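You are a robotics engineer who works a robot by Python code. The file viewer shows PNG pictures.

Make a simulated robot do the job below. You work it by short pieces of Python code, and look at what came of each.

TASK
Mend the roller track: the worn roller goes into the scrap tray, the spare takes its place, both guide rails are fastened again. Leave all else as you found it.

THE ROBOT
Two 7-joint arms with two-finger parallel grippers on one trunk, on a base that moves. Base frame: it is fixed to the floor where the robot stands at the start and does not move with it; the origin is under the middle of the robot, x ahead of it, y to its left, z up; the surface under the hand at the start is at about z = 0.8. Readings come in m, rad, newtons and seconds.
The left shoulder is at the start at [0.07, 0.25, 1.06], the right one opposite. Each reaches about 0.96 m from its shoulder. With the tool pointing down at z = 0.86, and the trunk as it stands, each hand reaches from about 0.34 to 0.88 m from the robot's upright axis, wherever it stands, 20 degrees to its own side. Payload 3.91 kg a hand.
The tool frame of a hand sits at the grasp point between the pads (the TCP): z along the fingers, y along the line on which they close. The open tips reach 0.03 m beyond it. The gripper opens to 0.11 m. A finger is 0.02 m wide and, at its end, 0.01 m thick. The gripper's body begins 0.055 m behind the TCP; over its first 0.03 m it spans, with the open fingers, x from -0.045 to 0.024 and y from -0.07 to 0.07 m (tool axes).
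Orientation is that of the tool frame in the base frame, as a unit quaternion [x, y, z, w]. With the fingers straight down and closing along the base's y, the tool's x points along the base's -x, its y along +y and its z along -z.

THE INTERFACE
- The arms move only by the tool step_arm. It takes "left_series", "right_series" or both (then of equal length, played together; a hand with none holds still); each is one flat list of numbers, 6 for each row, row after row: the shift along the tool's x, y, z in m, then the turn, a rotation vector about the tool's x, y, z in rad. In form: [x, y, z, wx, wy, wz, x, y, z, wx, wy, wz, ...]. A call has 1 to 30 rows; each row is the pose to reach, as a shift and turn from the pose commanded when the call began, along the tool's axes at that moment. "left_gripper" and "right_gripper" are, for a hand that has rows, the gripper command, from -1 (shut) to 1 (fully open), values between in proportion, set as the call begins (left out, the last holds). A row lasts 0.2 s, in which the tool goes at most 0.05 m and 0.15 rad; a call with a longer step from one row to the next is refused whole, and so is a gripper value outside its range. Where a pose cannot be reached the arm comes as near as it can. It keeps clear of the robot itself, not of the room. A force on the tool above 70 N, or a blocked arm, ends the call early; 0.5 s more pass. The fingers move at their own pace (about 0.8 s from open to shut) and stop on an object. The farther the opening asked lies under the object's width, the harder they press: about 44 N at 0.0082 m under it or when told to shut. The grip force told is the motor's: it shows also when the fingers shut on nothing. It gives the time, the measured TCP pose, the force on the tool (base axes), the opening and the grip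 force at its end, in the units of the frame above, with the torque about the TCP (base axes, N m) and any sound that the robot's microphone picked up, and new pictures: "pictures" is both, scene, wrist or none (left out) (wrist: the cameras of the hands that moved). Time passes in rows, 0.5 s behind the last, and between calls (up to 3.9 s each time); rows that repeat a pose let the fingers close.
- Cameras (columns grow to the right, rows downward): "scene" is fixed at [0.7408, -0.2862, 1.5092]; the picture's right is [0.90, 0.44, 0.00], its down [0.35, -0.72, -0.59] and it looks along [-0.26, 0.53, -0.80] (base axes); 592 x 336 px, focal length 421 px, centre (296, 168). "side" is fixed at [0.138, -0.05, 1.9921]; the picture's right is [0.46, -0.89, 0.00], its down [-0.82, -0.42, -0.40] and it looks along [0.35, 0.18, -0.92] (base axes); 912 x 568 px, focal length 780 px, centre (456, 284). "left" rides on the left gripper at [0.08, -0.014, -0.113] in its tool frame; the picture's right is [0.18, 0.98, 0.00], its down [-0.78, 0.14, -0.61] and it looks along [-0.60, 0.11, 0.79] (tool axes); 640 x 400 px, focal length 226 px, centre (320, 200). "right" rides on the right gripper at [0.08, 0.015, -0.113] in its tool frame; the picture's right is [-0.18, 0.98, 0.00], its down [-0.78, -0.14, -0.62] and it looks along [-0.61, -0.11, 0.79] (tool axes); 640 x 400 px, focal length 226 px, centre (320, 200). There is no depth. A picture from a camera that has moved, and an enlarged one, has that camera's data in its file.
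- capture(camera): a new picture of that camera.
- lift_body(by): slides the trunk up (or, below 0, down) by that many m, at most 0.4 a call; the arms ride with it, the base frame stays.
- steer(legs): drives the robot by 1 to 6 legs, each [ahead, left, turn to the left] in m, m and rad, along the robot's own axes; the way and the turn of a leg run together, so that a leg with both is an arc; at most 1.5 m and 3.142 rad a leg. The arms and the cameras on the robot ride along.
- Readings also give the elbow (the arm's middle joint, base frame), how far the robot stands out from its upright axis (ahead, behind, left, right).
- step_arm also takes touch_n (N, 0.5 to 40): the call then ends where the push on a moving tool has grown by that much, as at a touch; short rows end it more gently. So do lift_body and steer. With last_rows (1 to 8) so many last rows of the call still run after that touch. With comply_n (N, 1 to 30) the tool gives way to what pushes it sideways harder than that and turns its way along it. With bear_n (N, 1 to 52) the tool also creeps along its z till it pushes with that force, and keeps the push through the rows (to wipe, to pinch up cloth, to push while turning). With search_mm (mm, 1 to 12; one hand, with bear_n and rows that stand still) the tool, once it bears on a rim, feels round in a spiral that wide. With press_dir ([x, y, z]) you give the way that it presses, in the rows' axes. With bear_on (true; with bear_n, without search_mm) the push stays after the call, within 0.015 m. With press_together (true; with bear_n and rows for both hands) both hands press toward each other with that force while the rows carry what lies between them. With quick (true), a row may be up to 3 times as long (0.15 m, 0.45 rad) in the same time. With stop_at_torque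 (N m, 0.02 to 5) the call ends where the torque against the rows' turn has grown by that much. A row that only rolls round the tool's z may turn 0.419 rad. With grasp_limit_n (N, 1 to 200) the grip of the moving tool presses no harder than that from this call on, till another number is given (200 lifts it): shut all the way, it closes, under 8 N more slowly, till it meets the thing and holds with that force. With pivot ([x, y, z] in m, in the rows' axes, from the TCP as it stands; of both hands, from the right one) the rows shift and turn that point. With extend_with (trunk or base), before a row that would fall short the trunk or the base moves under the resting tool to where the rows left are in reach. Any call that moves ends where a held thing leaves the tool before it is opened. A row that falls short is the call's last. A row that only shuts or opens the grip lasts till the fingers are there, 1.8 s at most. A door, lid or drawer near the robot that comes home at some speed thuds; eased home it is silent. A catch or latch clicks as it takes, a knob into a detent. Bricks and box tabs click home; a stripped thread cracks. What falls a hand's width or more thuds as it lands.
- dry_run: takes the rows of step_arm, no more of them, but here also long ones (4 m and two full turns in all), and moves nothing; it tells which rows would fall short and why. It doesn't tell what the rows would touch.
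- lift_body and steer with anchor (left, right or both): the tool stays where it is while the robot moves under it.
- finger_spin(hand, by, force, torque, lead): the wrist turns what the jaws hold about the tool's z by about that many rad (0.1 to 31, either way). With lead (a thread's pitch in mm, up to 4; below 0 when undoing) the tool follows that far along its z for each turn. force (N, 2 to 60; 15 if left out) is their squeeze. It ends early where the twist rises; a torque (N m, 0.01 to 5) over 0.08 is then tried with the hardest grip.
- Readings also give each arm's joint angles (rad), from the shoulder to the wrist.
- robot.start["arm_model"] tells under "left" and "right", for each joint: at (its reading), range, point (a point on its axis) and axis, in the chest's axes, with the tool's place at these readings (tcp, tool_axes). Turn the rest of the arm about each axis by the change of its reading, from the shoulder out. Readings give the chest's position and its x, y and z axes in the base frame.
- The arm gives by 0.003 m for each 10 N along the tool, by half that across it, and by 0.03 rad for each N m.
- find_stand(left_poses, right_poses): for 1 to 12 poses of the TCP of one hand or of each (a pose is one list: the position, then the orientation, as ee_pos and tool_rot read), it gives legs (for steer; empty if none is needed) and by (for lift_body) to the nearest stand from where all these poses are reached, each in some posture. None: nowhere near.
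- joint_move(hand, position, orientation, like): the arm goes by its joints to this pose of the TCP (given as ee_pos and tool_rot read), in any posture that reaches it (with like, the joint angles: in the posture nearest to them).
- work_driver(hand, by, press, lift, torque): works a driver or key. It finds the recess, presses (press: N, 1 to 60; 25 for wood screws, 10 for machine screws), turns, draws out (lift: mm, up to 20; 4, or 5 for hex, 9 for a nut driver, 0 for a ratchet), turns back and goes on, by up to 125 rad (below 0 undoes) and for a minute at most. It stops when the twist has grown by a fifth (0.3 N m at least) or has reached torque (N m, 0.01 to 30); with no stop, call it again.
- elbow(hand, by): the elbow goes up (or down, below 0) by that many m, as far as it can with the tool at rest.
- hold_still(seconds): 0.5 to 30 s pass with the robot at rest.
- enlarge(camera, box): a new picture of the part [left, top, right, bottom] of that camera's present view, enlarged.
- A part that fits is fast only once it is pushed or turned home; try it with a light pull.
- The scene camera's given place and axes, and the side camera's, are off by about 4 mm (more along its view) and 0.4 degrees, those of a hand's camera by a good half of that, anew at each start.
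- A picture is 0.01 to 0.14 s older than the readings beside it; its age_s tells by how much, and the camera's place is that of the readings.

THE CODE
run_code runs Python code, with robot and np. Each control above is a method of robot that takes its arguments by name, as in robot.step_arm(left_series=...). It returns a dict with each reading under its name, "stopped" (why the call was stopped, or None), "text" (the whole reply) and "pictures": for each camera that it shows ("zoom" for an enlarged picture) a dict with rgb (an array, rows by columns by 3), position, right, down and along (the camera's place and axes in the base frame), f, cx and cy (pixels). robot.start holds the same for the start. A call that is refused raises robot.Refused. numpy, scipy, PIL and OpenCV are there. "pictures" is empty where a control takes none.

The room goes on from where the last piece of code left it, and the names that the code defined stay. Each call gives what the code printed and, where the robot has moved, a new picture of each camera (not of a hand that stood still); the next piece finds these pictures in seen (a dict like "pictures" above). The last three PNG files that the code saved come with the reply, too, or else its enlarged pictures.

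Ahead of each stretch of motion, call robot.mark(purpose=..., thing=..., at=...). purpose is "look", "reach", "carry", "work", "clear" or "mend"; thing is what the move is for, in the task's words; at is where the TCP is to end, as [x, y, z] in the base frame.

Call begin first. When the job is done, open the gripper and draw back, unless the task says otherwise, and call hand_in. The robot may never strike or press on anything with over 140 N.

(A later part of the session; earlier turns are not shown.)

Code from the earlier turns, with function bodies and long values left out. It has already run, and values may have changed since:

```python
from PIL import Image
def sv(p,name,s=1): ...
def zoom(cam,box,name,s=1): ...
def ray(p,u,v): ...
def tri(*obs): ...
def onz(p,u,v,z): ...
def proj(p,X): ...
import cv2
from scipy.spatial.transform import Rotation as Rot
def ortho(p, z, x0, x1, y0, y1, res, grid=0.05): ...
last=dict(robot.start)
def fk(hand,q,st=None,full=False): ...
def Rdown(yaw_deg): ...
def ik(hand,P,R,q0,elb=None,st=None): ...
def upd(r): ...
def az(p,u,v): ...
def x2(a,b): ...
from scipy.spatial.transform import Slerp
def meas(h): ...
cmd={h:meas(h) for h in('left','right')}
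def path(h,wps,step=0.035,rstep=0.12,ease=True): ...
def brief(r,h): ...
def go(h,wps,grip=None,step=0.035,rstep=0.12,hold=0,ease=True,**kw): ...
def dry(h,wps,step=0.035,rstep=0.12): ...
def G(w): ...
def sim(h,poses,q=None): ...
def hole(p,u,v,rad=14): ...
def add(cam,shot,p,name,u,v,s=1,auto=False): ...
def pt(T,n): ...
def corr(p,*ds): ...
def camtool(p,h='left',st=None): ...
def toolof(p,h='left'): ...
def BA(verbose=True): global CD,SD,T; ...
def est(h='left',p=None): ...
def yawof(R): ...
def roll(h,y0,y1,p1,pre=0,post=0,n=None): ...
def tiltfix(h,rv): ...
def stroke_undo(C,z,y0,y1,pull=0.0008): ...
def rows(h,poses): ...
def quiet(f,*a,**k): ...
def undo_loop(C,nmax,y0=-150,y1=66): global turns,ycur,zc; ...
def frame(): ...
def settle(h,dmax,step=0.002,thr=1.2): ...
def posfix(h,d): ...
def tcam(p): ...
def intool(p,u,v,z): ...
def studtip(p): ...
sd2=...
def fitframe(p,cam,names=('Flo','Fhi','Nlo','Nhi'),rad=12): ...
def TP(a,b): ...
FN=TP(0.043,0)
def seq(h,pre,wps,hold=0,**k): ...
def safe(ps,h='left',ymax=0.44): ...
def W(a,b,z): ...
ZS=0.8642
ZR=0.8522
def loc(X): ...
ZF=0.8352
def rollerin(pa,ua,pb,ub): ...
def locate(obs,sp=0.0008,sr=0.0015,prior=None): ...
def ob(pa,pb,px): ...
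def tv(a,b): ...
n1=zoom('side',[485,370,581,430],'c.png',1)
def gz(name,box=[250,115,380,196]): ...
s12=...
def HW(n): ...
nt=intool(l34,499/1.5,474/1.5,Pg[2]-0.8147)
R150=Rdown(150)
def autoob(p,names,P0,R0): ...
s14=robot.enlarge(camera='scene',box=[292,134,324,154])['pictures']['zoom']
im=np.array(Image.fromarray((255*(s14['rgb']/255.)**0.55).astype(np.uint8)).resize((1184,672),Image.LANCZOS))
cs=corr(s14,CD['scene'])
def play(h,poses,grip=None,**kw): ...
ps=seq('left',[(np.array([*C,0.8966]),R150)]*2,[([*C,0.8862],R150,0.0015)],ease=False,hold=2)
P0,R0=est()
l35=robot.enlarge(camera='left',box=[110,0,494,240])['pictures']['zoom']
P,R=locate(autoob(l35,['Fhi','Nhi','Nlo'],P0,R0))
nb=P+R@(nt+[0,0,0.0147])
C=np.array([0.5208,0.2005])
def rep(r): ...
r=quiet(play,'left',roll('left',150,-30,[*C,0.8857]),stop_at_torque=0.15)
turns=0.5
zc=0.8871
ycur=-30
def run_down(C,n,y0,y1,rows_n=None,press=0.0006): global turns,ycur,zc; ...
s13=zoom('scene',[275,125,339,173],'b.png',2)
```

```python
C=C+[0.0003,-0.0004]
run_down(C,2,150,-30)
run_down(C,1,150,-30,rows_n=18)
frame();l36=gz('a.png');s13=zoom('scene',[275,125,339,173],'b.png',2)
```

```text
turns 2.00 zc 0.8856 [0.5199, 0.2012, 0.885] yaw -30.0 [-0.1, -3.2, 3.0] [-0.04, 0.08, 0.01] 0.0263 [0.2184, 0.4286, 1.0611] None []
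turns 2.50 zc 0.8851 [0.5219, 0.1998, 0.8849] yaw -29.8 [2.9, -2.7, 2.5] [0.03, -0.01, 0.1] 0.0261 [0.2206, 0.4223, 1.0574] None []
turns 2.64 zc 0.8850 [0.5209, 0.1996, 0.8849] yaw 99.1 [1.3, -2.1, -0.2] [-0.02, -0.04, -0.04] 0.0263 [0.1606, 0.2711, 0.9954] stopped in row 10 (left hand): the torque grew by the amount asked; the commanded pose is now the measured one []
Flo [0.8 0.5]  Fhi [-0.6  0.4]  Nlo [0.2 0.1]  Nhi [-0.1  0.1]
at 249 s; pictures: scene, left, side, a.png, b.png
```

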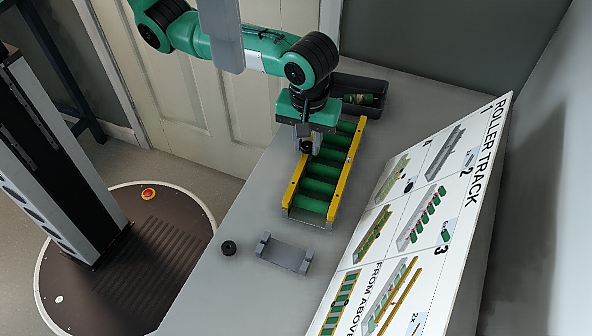

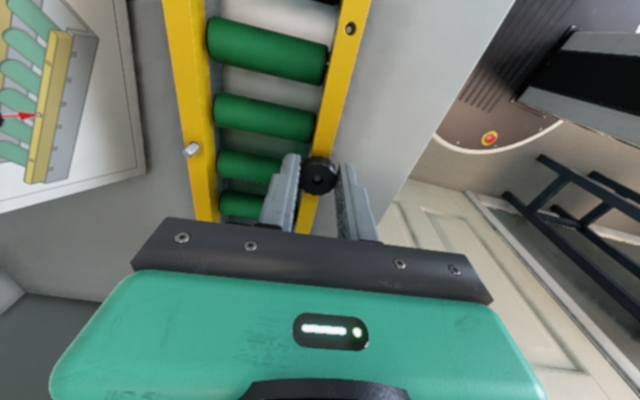

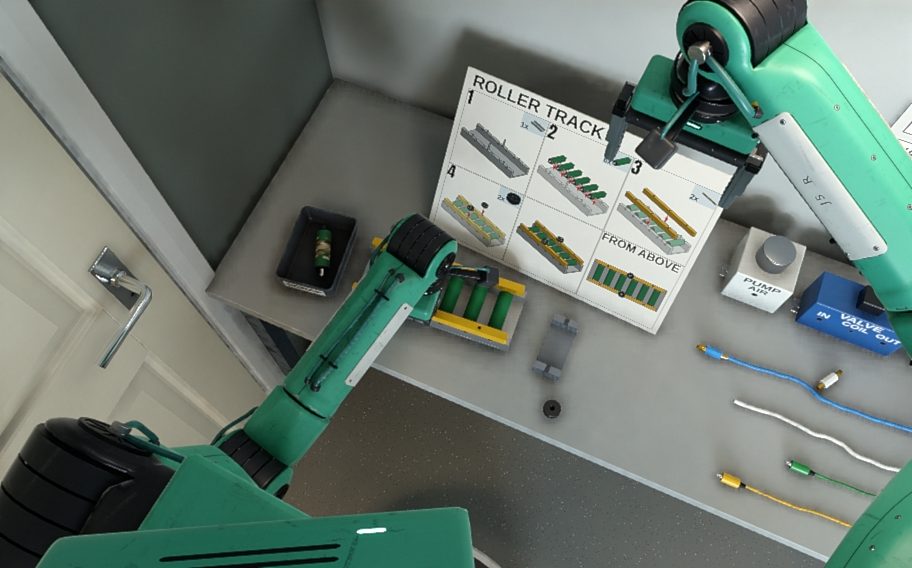

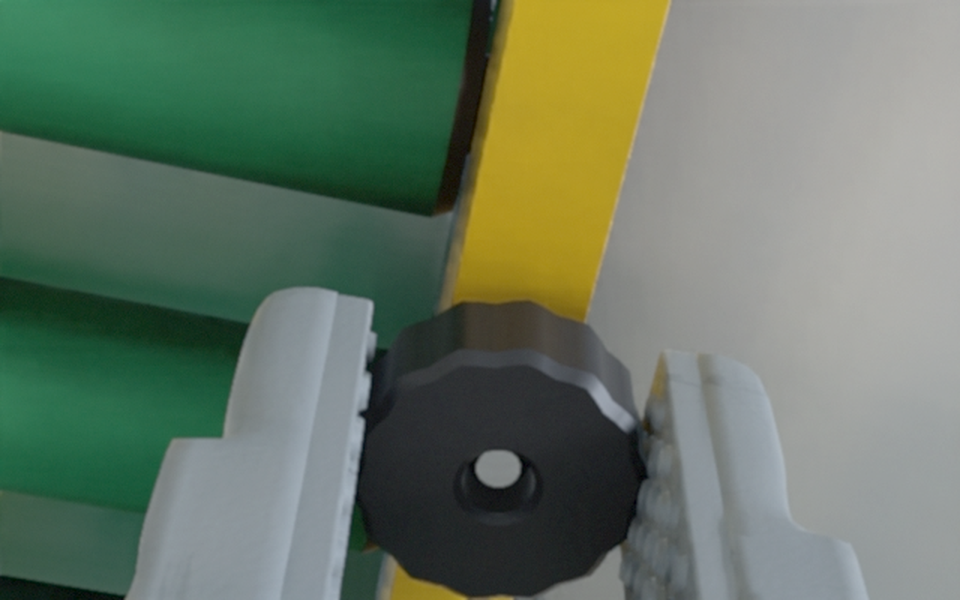

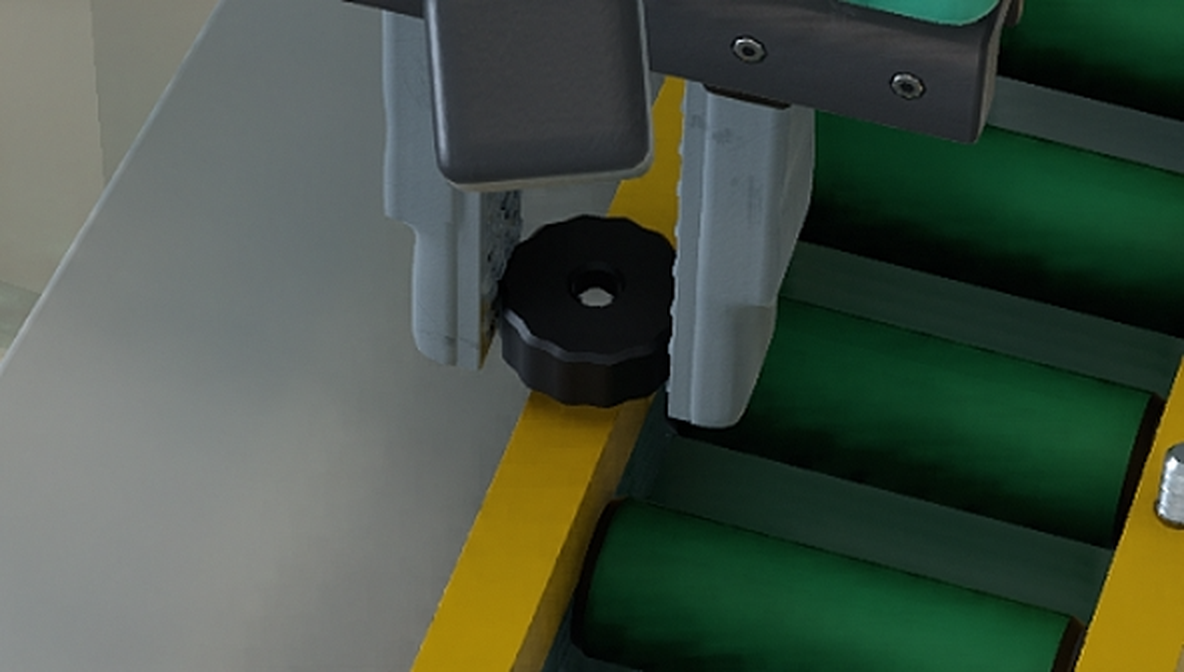

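```python
p0,R0=cmd['left']
def turnrel(deg,n,dz=0,pre=0,post=2):
    p0,R0=cmd['left']
    return [(p0+[0,0,dz],R0)]*pre+[(p0+[0,0,dz],R0@Rot.from_euler('z',deg*min(i+1,n)/n,degrees=True).as_matrix()) for i in range(n+post)]
r=play('left',turnrel(20,6,-0.0015,pre=2),grip=-1,grasp_limit_n=44,stop_at_torque=0.45)
frame();l36=gz('a.png');s13=zoom('scene',[275,125,339,173],'b.png',2)
```

```text
t 251.7 left [0.5208 0.1995 0.8848] cmd [0.521  0.1995 0.8835] yaw 78.97 z [-0.0018 -0.0041] F [-0.8, 2.2, 2.6] T [0.01, -0.07, 0.04] gap 0.0256 g 42.2 elb [0.1708, 0.2988, 0.9988]
    left_mean force: [-0.55, 1.2, 2.71]
    right_mean force: [-0.06, 0.35, -0.19]
    left joints allow a turn about the tool's z of: [5.411, -1.222]
    stops so far: 1, the hardest at 84 N
Flo [0.8 0.5]  Fhi [-0.6  0.4]  Nlo [ 0.1 -0.4]  Nhi hidden
at 252 s; pictures: scene, left, side, a.png, b.png
```

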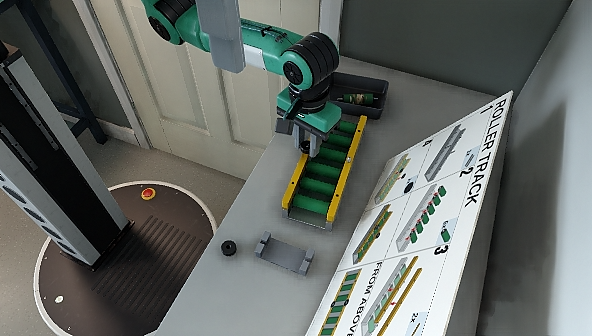

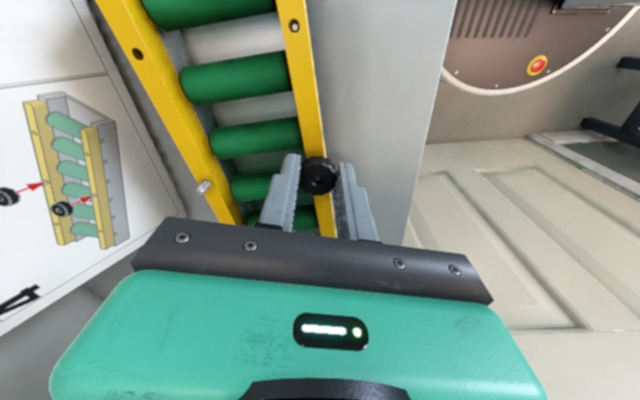

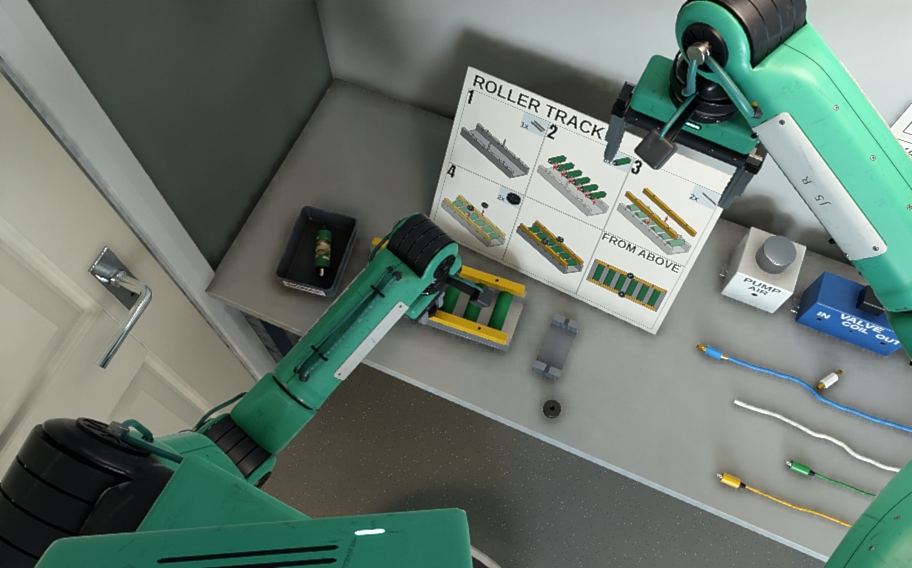

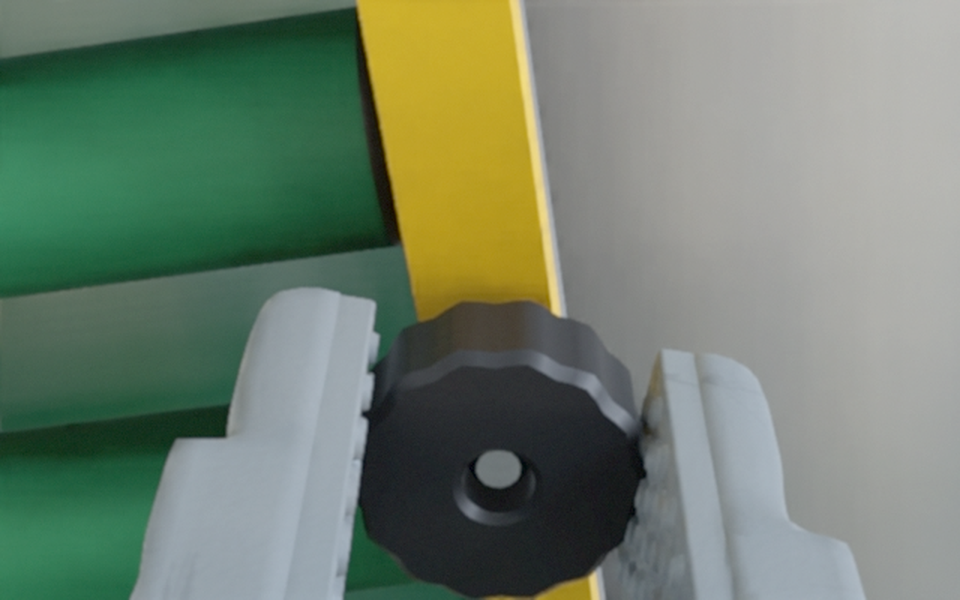

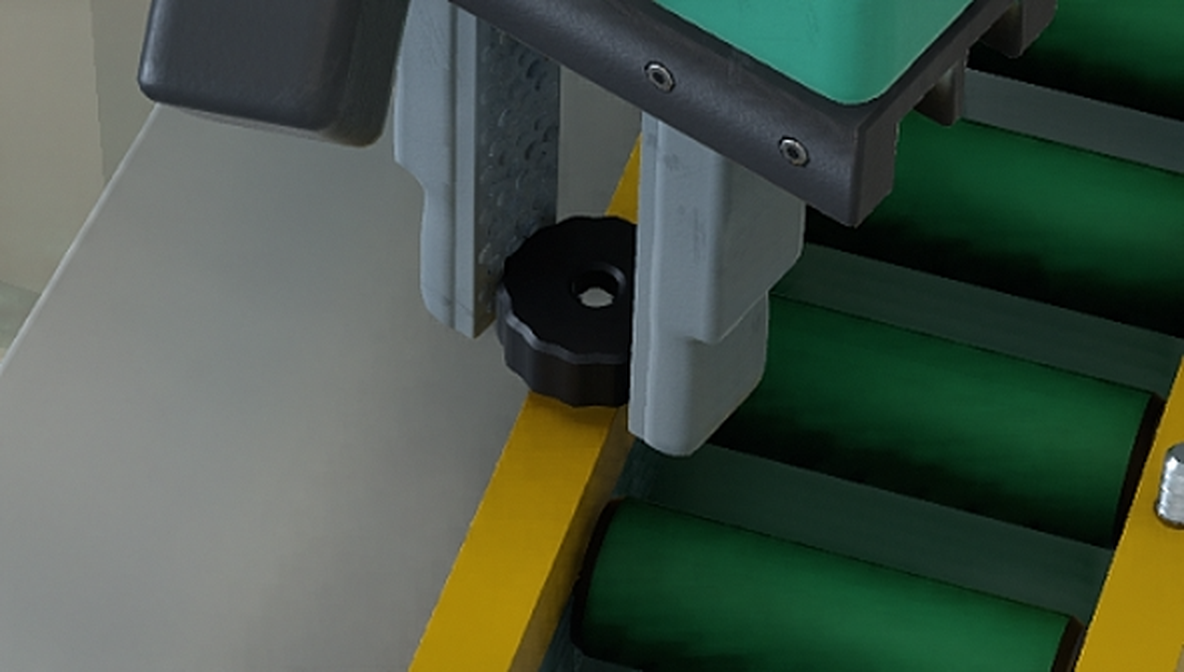

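```python
r=play('left',turnrel(100,28,-0.0005),stop_at_torque=0.27)
frame();l36=gz('a.png');s13=zoom('scene',[275,125,339,173],'b.png',2)
```

```text
t 257.8 left [0.52   0.2006 0.8847] cmd [0.521  0.1995 0.883 ] yaw -20.87 z [ 0.0005 -0.0082] F [-0.1, -0.5, 5.8] T [-0.05, -0.07, -0.01] gap 0.0256 g 42.0 elb [0.2157, 0.4187, 1.0538]
    left_mean force: [0.28, -0.12, 5.52]
    right_mean force: [-0.05, -0.08, 0.06]
    left joints allow a turn about the tool's z of: [3.665, -3.142]
    stops so far: 1, the hardest at 84 N
Flo [0.8 0.5]  Fhi [-0.6  0.4]  Nlo [ 0.1 -0.4]  Nhi hidden
at 258 s; pictures: scene, left, side, a.png, b.png
```

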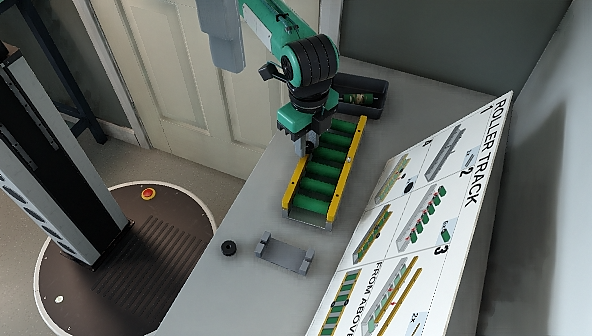

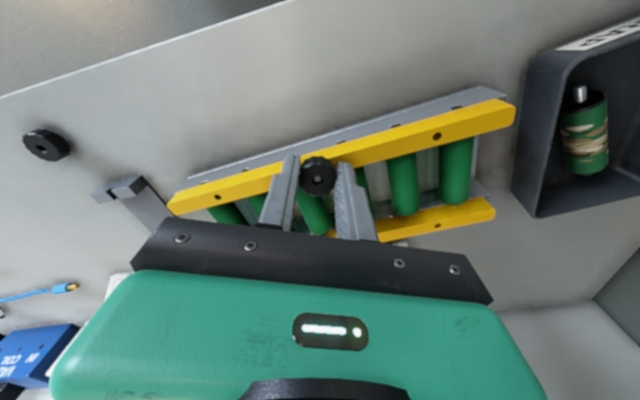

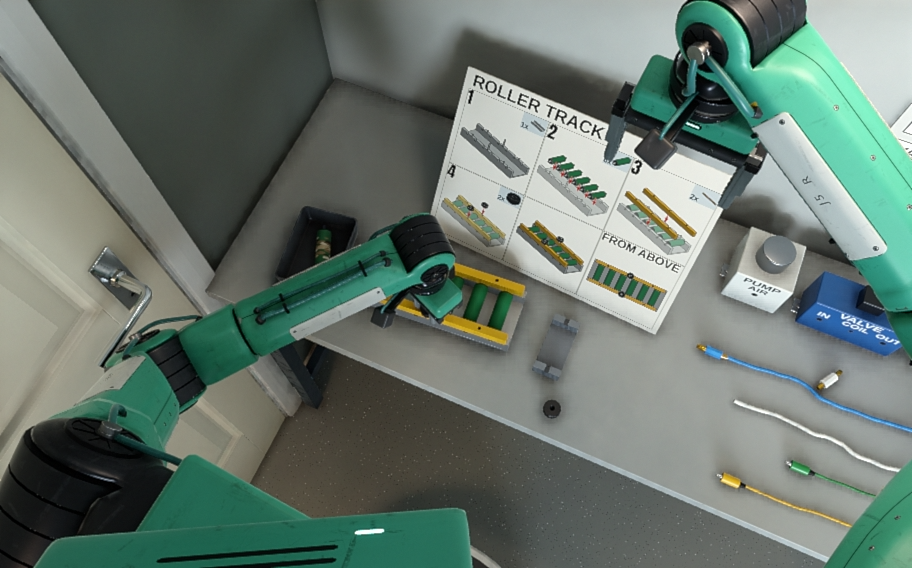

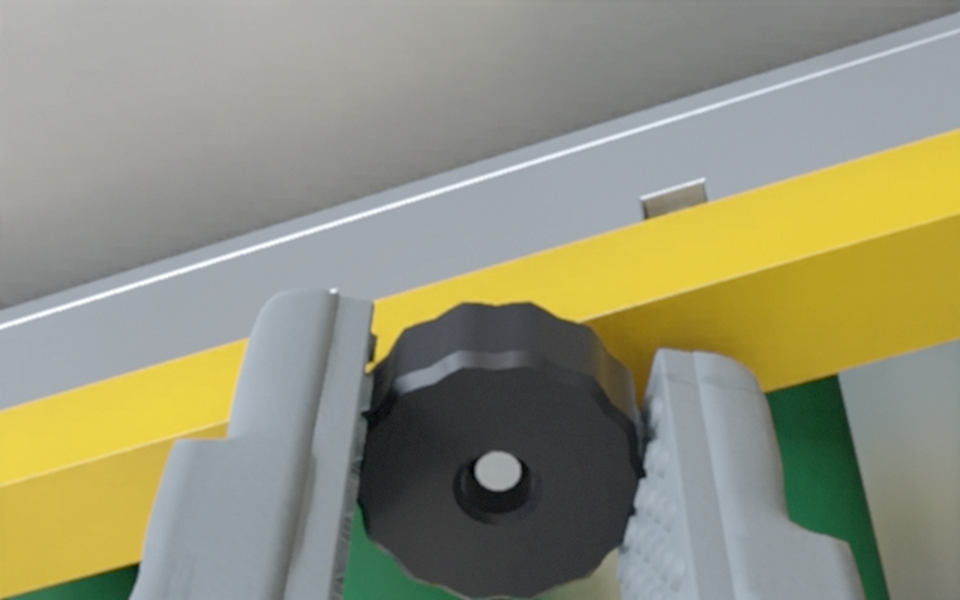

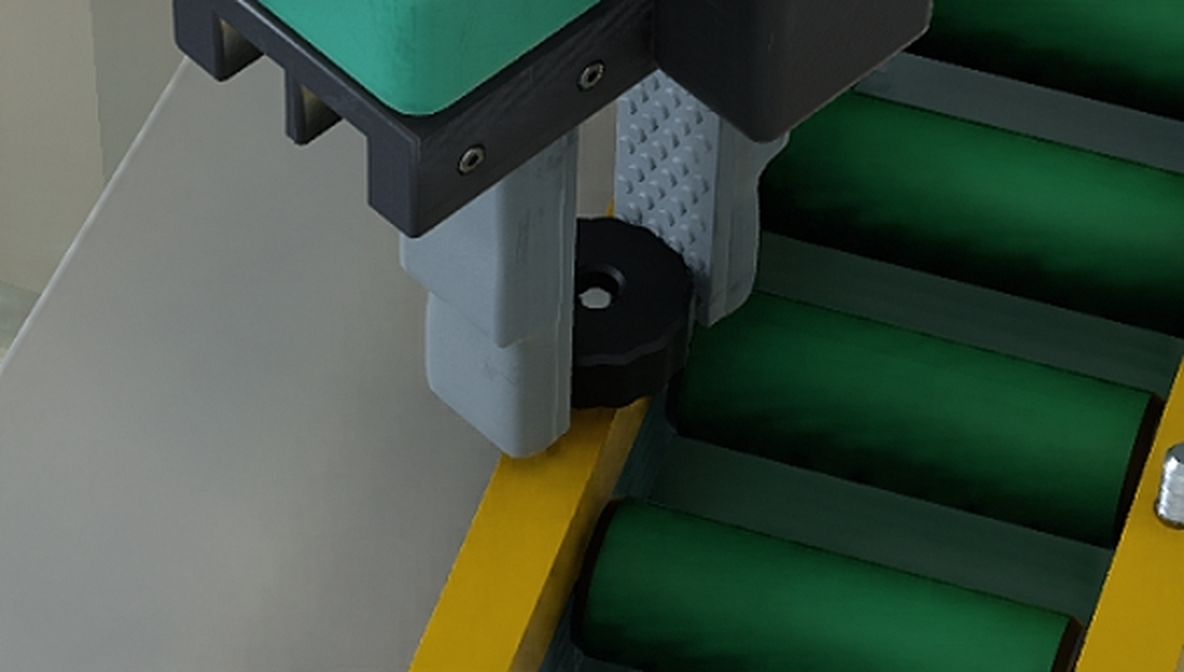

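```python
r=play('left',turnrel(25,10,0),stop_at_torque=0.3)
frame();l36=gz('a.png')
```

```text
t 260.7 left [0.5201 0.2009 0.8847] cmd [0.521  0.1995 0.883 ] yaw -45.65 z [-0.0023 -0.0055] F [-1.8, 1.7, 3.7] T [0.06, -0.07, 0.09] gap 0.0256 g 42.1 elb [0.2315, 0.4395, 1.0697]
    left_mean force: [-1.5, 2.22, 3.85]
    right_mean force: [0.04, -0.05, -0.26]
    left joints allow a turn about the tool's z of: [3.316, -3.491]
    stops so far: 1, the hardest at 84 N
Flo [0.8 0.5]  Fhi [-0.6  0.4]  Nlo [ 0.1 -0.4]  Nhi hidden
at 261 s; pictures: scene, left, side, a.png
```

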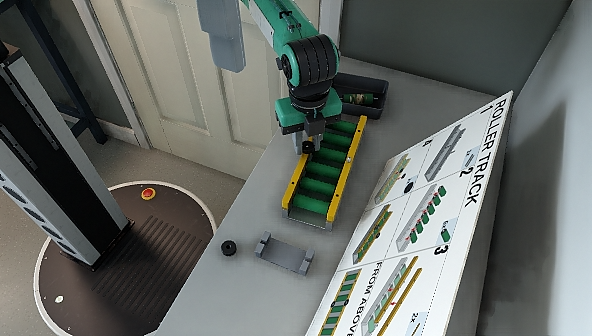

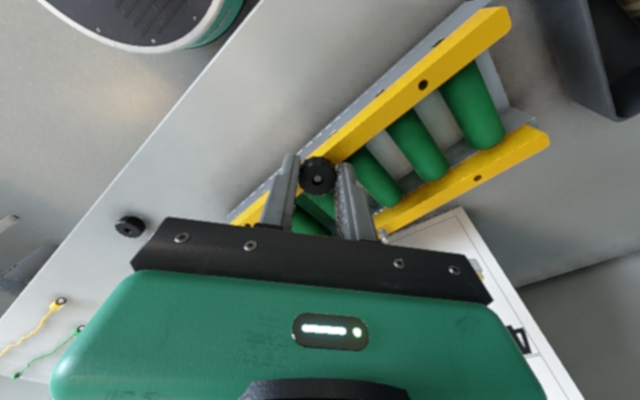

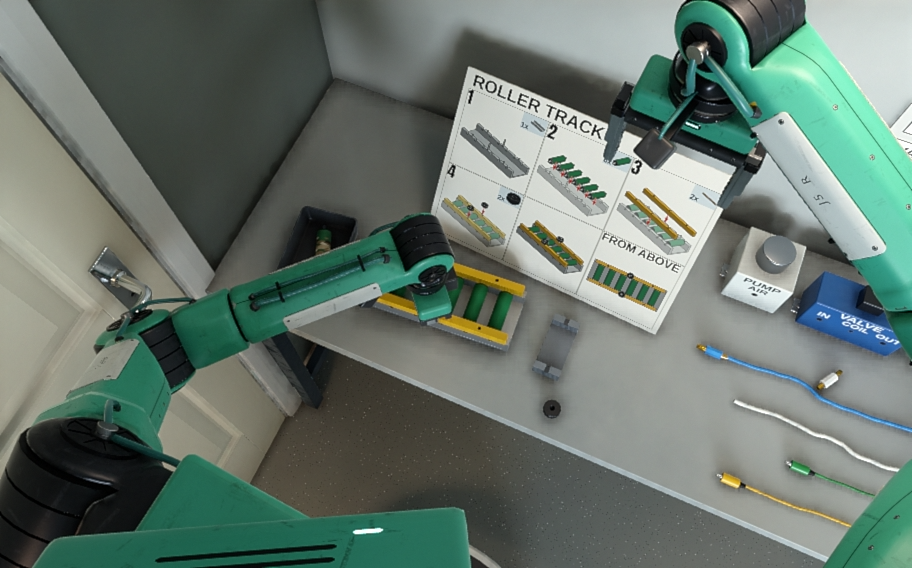

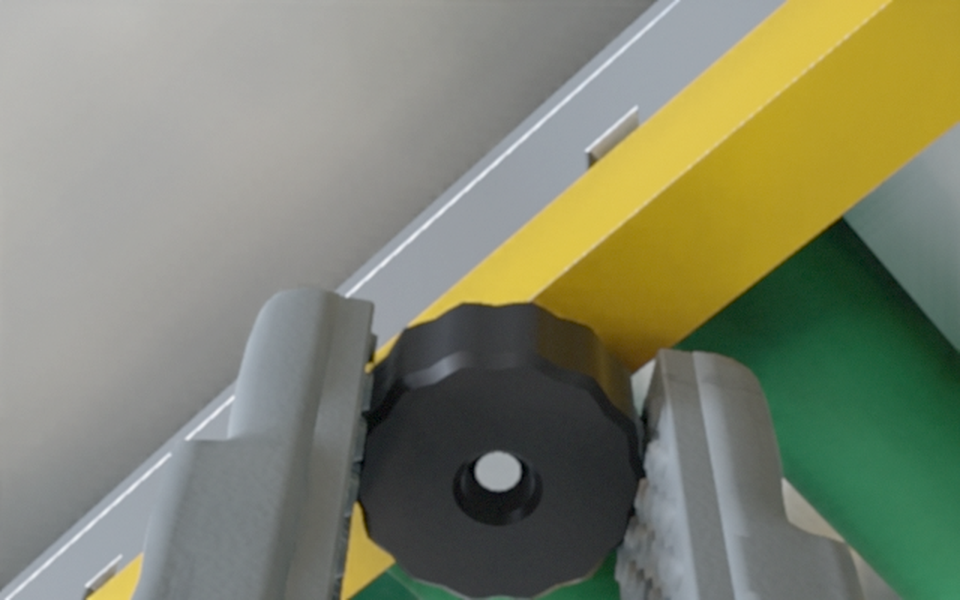

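```python
C=np.array([0.5209,0.1999])
keep=cmd['left'];cmd['left']=(np.array([*C,0.8847]),keep[1]);ps=roll('left',yawof(keep[1]),105,[*C,0.8847],pre=2);cmd['left']=keep
r=play('left',ps,grip=G(0.037))
ps=[cmd['left']]*4+turnrel(40,16,-0.0022,pre=1)
r=play('left',ps,grip=-1,grasp_limit_n=44,stop_at_torque=0.35)
frame();l36=gz('a.png');s13=zoom('scene',[275,125,339,173],'b.png',2)
```

```text
t 263.3 left [0.5208 0.201  0.8837] cmd [0.5209 0.1999 0.8847] yaw 105.44 z [-0.0036  0.0052] F [0.1, -0.1, 0.3] T [0.01, 0.01, 0.04] gap 0.0365 g 0.0 elb [0.1599, 0.2622, 0.9944]
    left joints allow a turn about the tool's z of: [5.934, -0.873]
    stops so far: 1, the hardest at 84 N
t 268.4 left [0.5206 0.2006 0.8835] cmd [0.5216 0.2003 0.8837] yaw 87.57 z [-0.0014  0.0014] F [-1.4, 0.9, 0.3] T [-0.09, -0.25, -0.18] gap 0.0256 g 43.5 elb [0.1638, 0.2907, 1.0005]
    left joints allow a turn about the tool's z of: [5.585, -1.222]
    stops so far: 1, the hardest at 84 N
    stopped in row 13 (left hand): the torque grew by the amount asked; the commanded pose is now the measured one
Flo [0.8 0.4]  Fhi [-0.6  0.4]  Nlo [ 0.1 -0.4]  Nhi hidden
at 268 s; pictures: scene, left, side, a.png, b.png
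```

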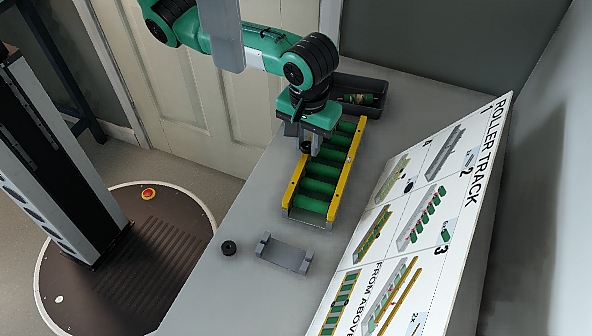

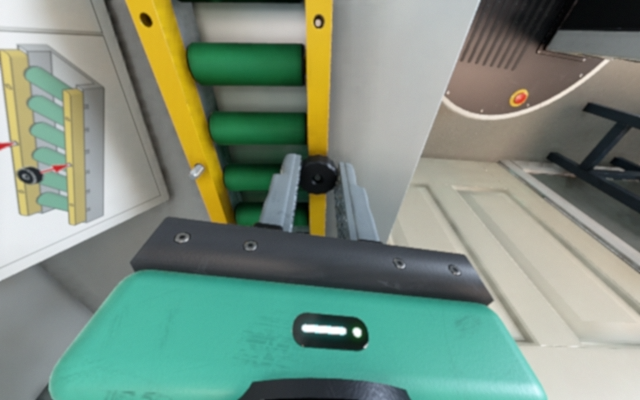

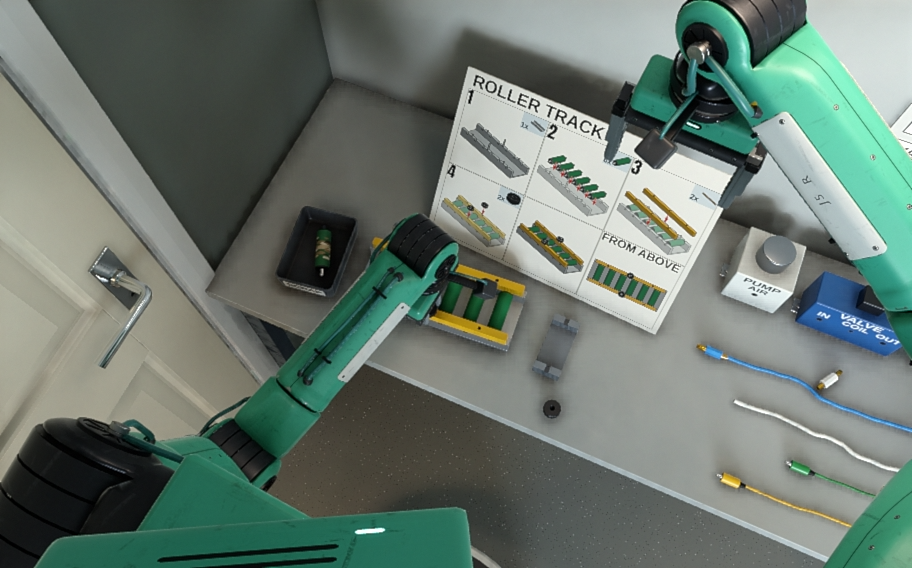

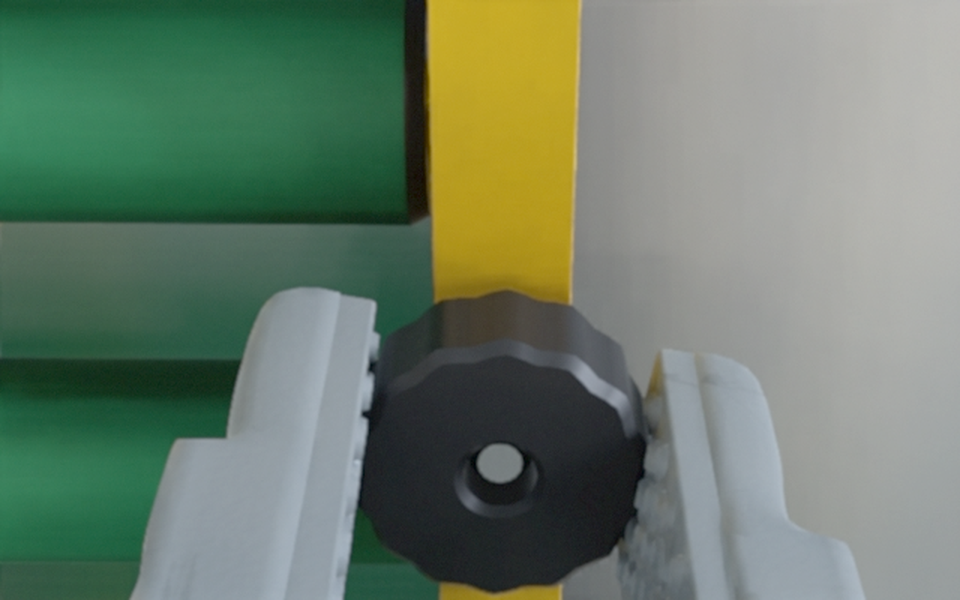

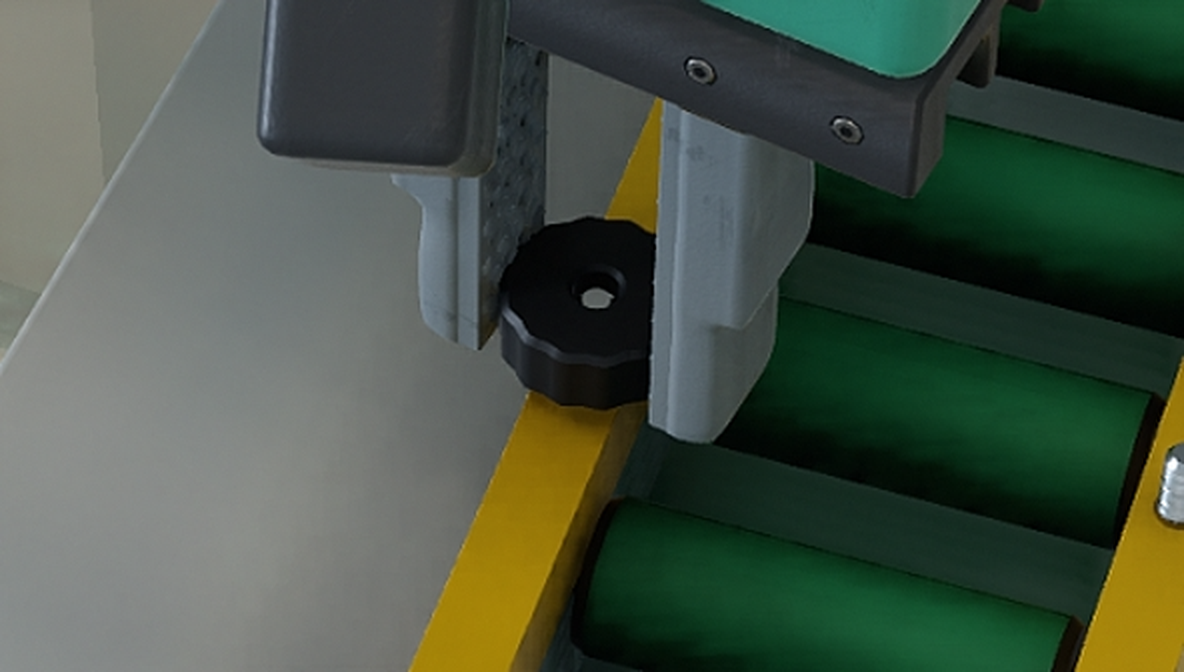

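```python
N1=onz(corr(n1,CD['side']),638.5,361.5,0.8147)[:2];print(N1,onz(corr(n1,CD['side']),317.5,215,0.8147))
g,Rg=cmd['left'];R60=Rdown(60)
ps=seq('left',[(g,Rg)]*2,[([g[0],g[1],0.903],Rg,0.012),([g[0]-0.004,g[1]-0.02,0.91],Rdown(85),0.025),([0.484,0.0,0.89],Rdown(62)),([*N1,0.866],R60,0.025),([*N1,0.85],R60,0.015),([*N1,0.8345],R60,0.008)],step=0.04)
if safe(ps):
    robot.mark(purpose='reach',thing='far thumb nut',at=[*N1,0.833])
    r=play('left',ps,grip=G(0.038));P,R=est();fs=frame();sd5=zoom('side',[340,225,540,355],'b.png',1.3)
    l33=gz('a.png')
```

```text
[ 0.4786 -0.0374] [0.4769 0.0196 0.8147]
15 every row is in reach pred elbow [0.186  0.189  1.0054] max y 0.291
t 272.1 left [ 0.4778 -0.0376  0.8356] cmd [ 0.4786 -0.0374  0.8345] yaw 60.16 z [-0.001   0.0017] F [0.2, 0.2, -0.1] T [-0.01, -0.01, -0.02] gap 0.0376 g 0.1 elb [0.1844, 0.1885, 1.0038]
    left joints allow a turn about the tool's z of: [5.585, -0.175]
    stops so far: 1, the hardest at 84 N
   est cam [ 0.48   -0.039   0.8365] ee [ 0.4778 -0.0376  0.8356] mean-cmd mm [ 0.3045 -0.8799  1.5497] rot mrad [1.1288 1.2409 2.2097]
Flo [0.8 0.5]  Fhi [-0.6  0.4]  Nlo [ 0.1 -0.4]  Nhi [-0.4 -0.1]
at 272 s; pictures: scene, left, side, b.png, a.png
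```

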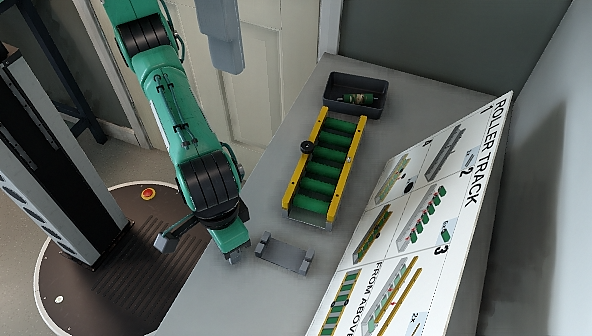

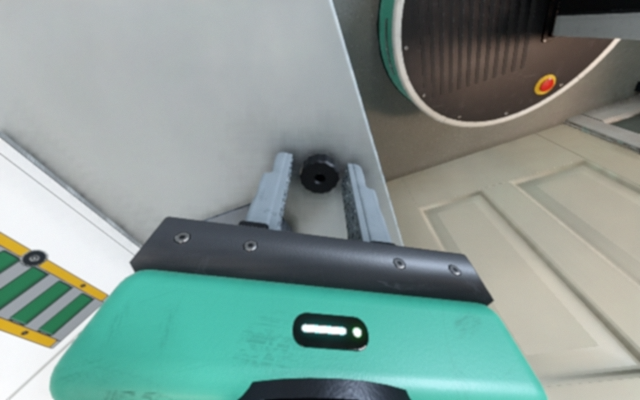

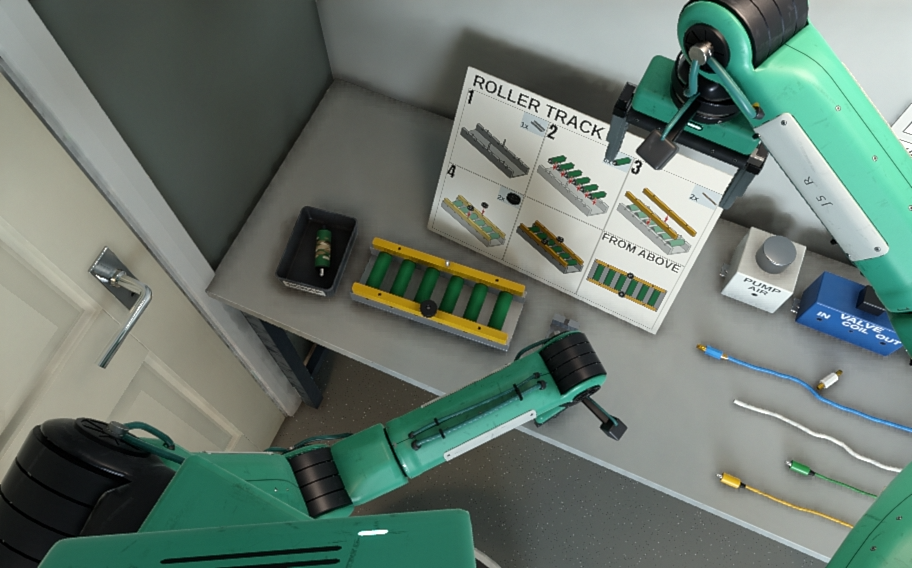

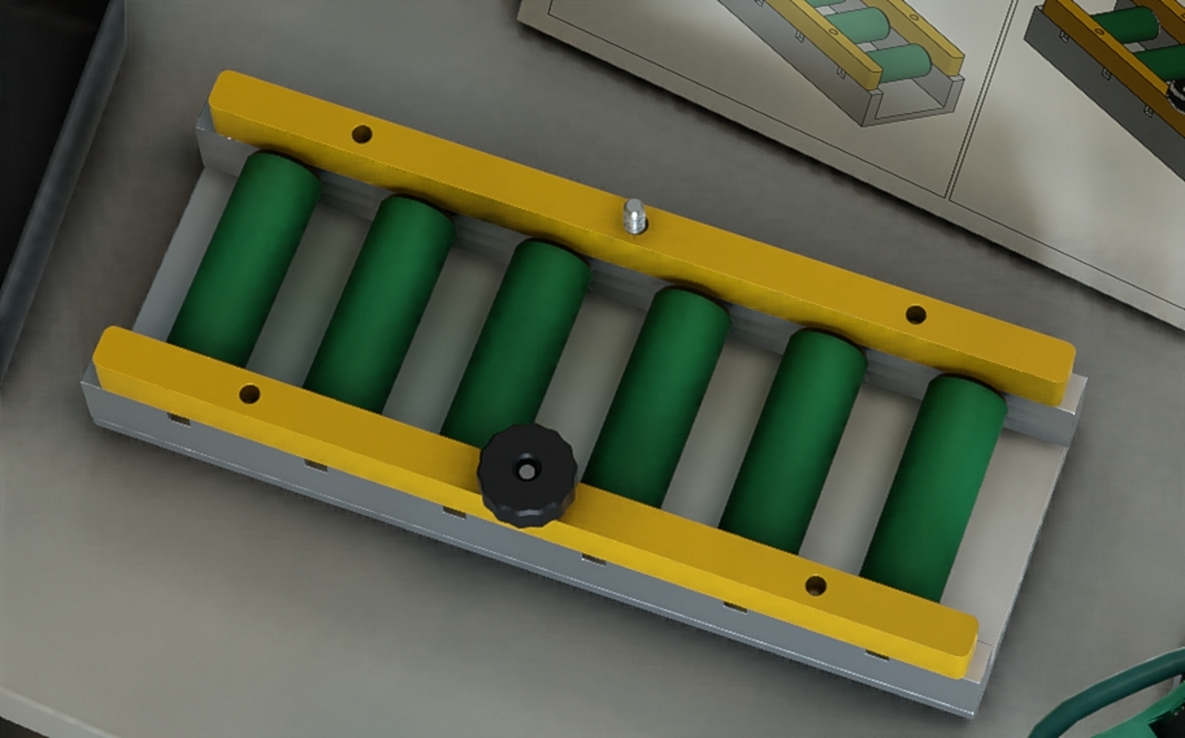

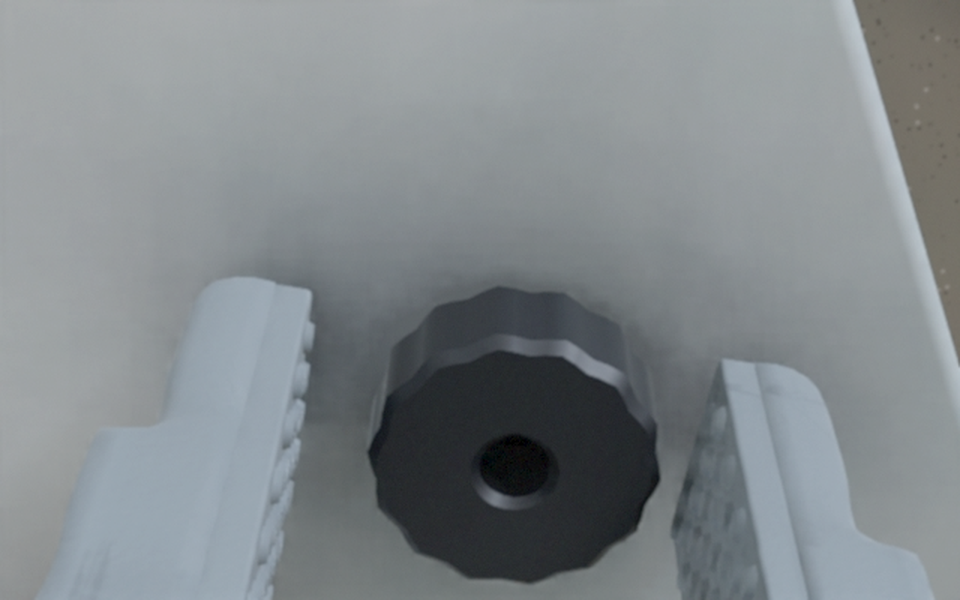

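```python
def shift(pa,pb,u,v,rad,z,cam):
    A=pa['rgb'].mean(2).astype(np.float32);B=pb['rgb'].mean(2).astype(np.float32);u,v=int(u),int(v)
    a=cv2.resize(A[v-rad:v+rad,u-rad:u+rad],None,fx=8,fy=8,interpolation=cv2.INTER_CUBIC);b=cv2.resize(B[v-rad-6:v+rad+6,u-rad-6:u+rad+6],None,fx=8,fy=8,interpolation=cv2.INTER_CUBIC)
    m=cv2.matchTemplate(b,a,cv2.TM_CCOEFF_NORMED);_,mx,_,l=cv2.minMaxLoc(m);du,dv=l[0]/8-6,l[1]/8-6
    c=corr(pa,CD[cam]);f=lambda u,v:(lambda o,d:o+d*(z-o[2])/d[2])(*ray(c,u,v))
    return (f(u+du,v+dv)-f(u,v))[:2]
dF=shift(sd2,sd5,635/1.3,209/1.3,11,ZS,'side');print('far stud moved',dF*1000,'corner',shift(sd2,sd5,1078/1.3,410/1.3,14,ZF,'side')*1000)
FS=FN+dF
HO={'Flo':[.8,.5,0],'Fhi':[-.6,.4,0],'Nlo':[.1,-.4,0],'Nhi':[-.4,-.1,0]}
d=R@intool(l33,516/1.5,471/1.5,0.0215);print(d*1000)
posfix('left',[0,0,1.3])
g=np.array([*(N1+0.9*d[:2]),0.833])
r=play('left',[(g,R60)]*2);r=play('left',[(g,R60)],grip=-1,grasp_limit_n=25);Pg,_=est()
posfix('left',[0.3,-0.5,0])
robot.mark(purpose='carry',thing='far thumb nut',at=[*FS,0.888])
g=cmd['left'][0]
ps=seq('left',[],[([g[0],g[1],0.845],R60,0.01),([g[0],g[1]+0.004,0.878],Rdown(66),0.025),([0.51,0.03,0.907],Rdown(88)),([*(FS-[0.005,0.01]),0.909],Rdown(150)),([*FS,0.8995],Rdown(150),0.007)],rstep=0.14)
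if safe(ps):
    r=play('left',ps);P0,R0=est()
    l34=gz('a.png');l35=zoom('left',[110,0,494,240],'b.png',2)
    s14=robot.enlarge(camera='scene',box=[334,144,366,166])['pictures']['zoom']
    Image.fromarray((255*(s14['rgb']/255.)**0.55).astype(np.uint8)).resize((1184,672),Image.LANCZOS).save('c.png')
```

```text
far stud moved [-0.6231 -0.1172] corner [-0.3827 -0.1288]
[ -0.5943   2.566  -21.4964]
t 272.9 left [ 0.4779 -0.0368  0.8329] cmd [ 0.4781 -0.0351  0.833 ] yaw 60.16 z [-0.001   0.0017] F [0.7, 0.2, -0.9] T [0.0, -0.01, -0.01] gap 0.0376 g 0.1 elb [0.1818, 0.1899, 1.0068]
    left joints allow a turn about the tool's z of: [5.585, -0.175]
    stops so far: 1, the hardest at 84 N
t 273.9 left [ 0.4784 -0.0349  0.8321] cmd [ 0.4781 -0.0351  0.833 ] yaw 60.16 z [-0.0015 -0.0055] F [-0.3, 0.5, 2.1] T [0.0, 0.03, -0.01] gap 0.0268 g 25.3 elb [0.1824, 0.1905, 1.0069]
    left_mean force: [-0.02, -0.19, 0.34]
    right_mean force: [0.0, -0.24, 0.01]
    left joints allow a turn about the tool's z of: [5.585, -0.175]
    stops so far: 1, the hardest at 84 N
   est cam [ 0.4788 -0.0354  0.8327] ee [ 0.4784 -0.0349  0.8321] mean-cmd mm [ 0.5383 -0.054  -0.5784] rot mrad [-4.8855  1.2865  2.5036]
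17 every row is in reach pred elbow [0.2417 0.2034 1.0279] max y 0.203
t 277.9 left [0.6046 0.2121 0.8975] cmd [0.6069 0.2108 0.8995] yaw 150.34 z [ 0.0019 -0.0005] F [-0.8, 0.8, 0.0] T [0.0, 0.0, -0.01] gap 0.0268 g 25.3 elb [0.2353, 0.2042, 1.0243]
    left joints allow a turn about the tool's z of: [6.283, -0.349]
    stops so far: 1, the hardest at 84 N
   est cam [0.6059 0.2124 0.8984] ee [0.6046 0.2121 0.8975] mean-cmd mm [-1.6902  1.4499 -1.5584] rot mrad [ 0.0576 -1.8488  4.3156]
at 278 s; pictures: scene, left, side, a.png, b.png, c.png
```

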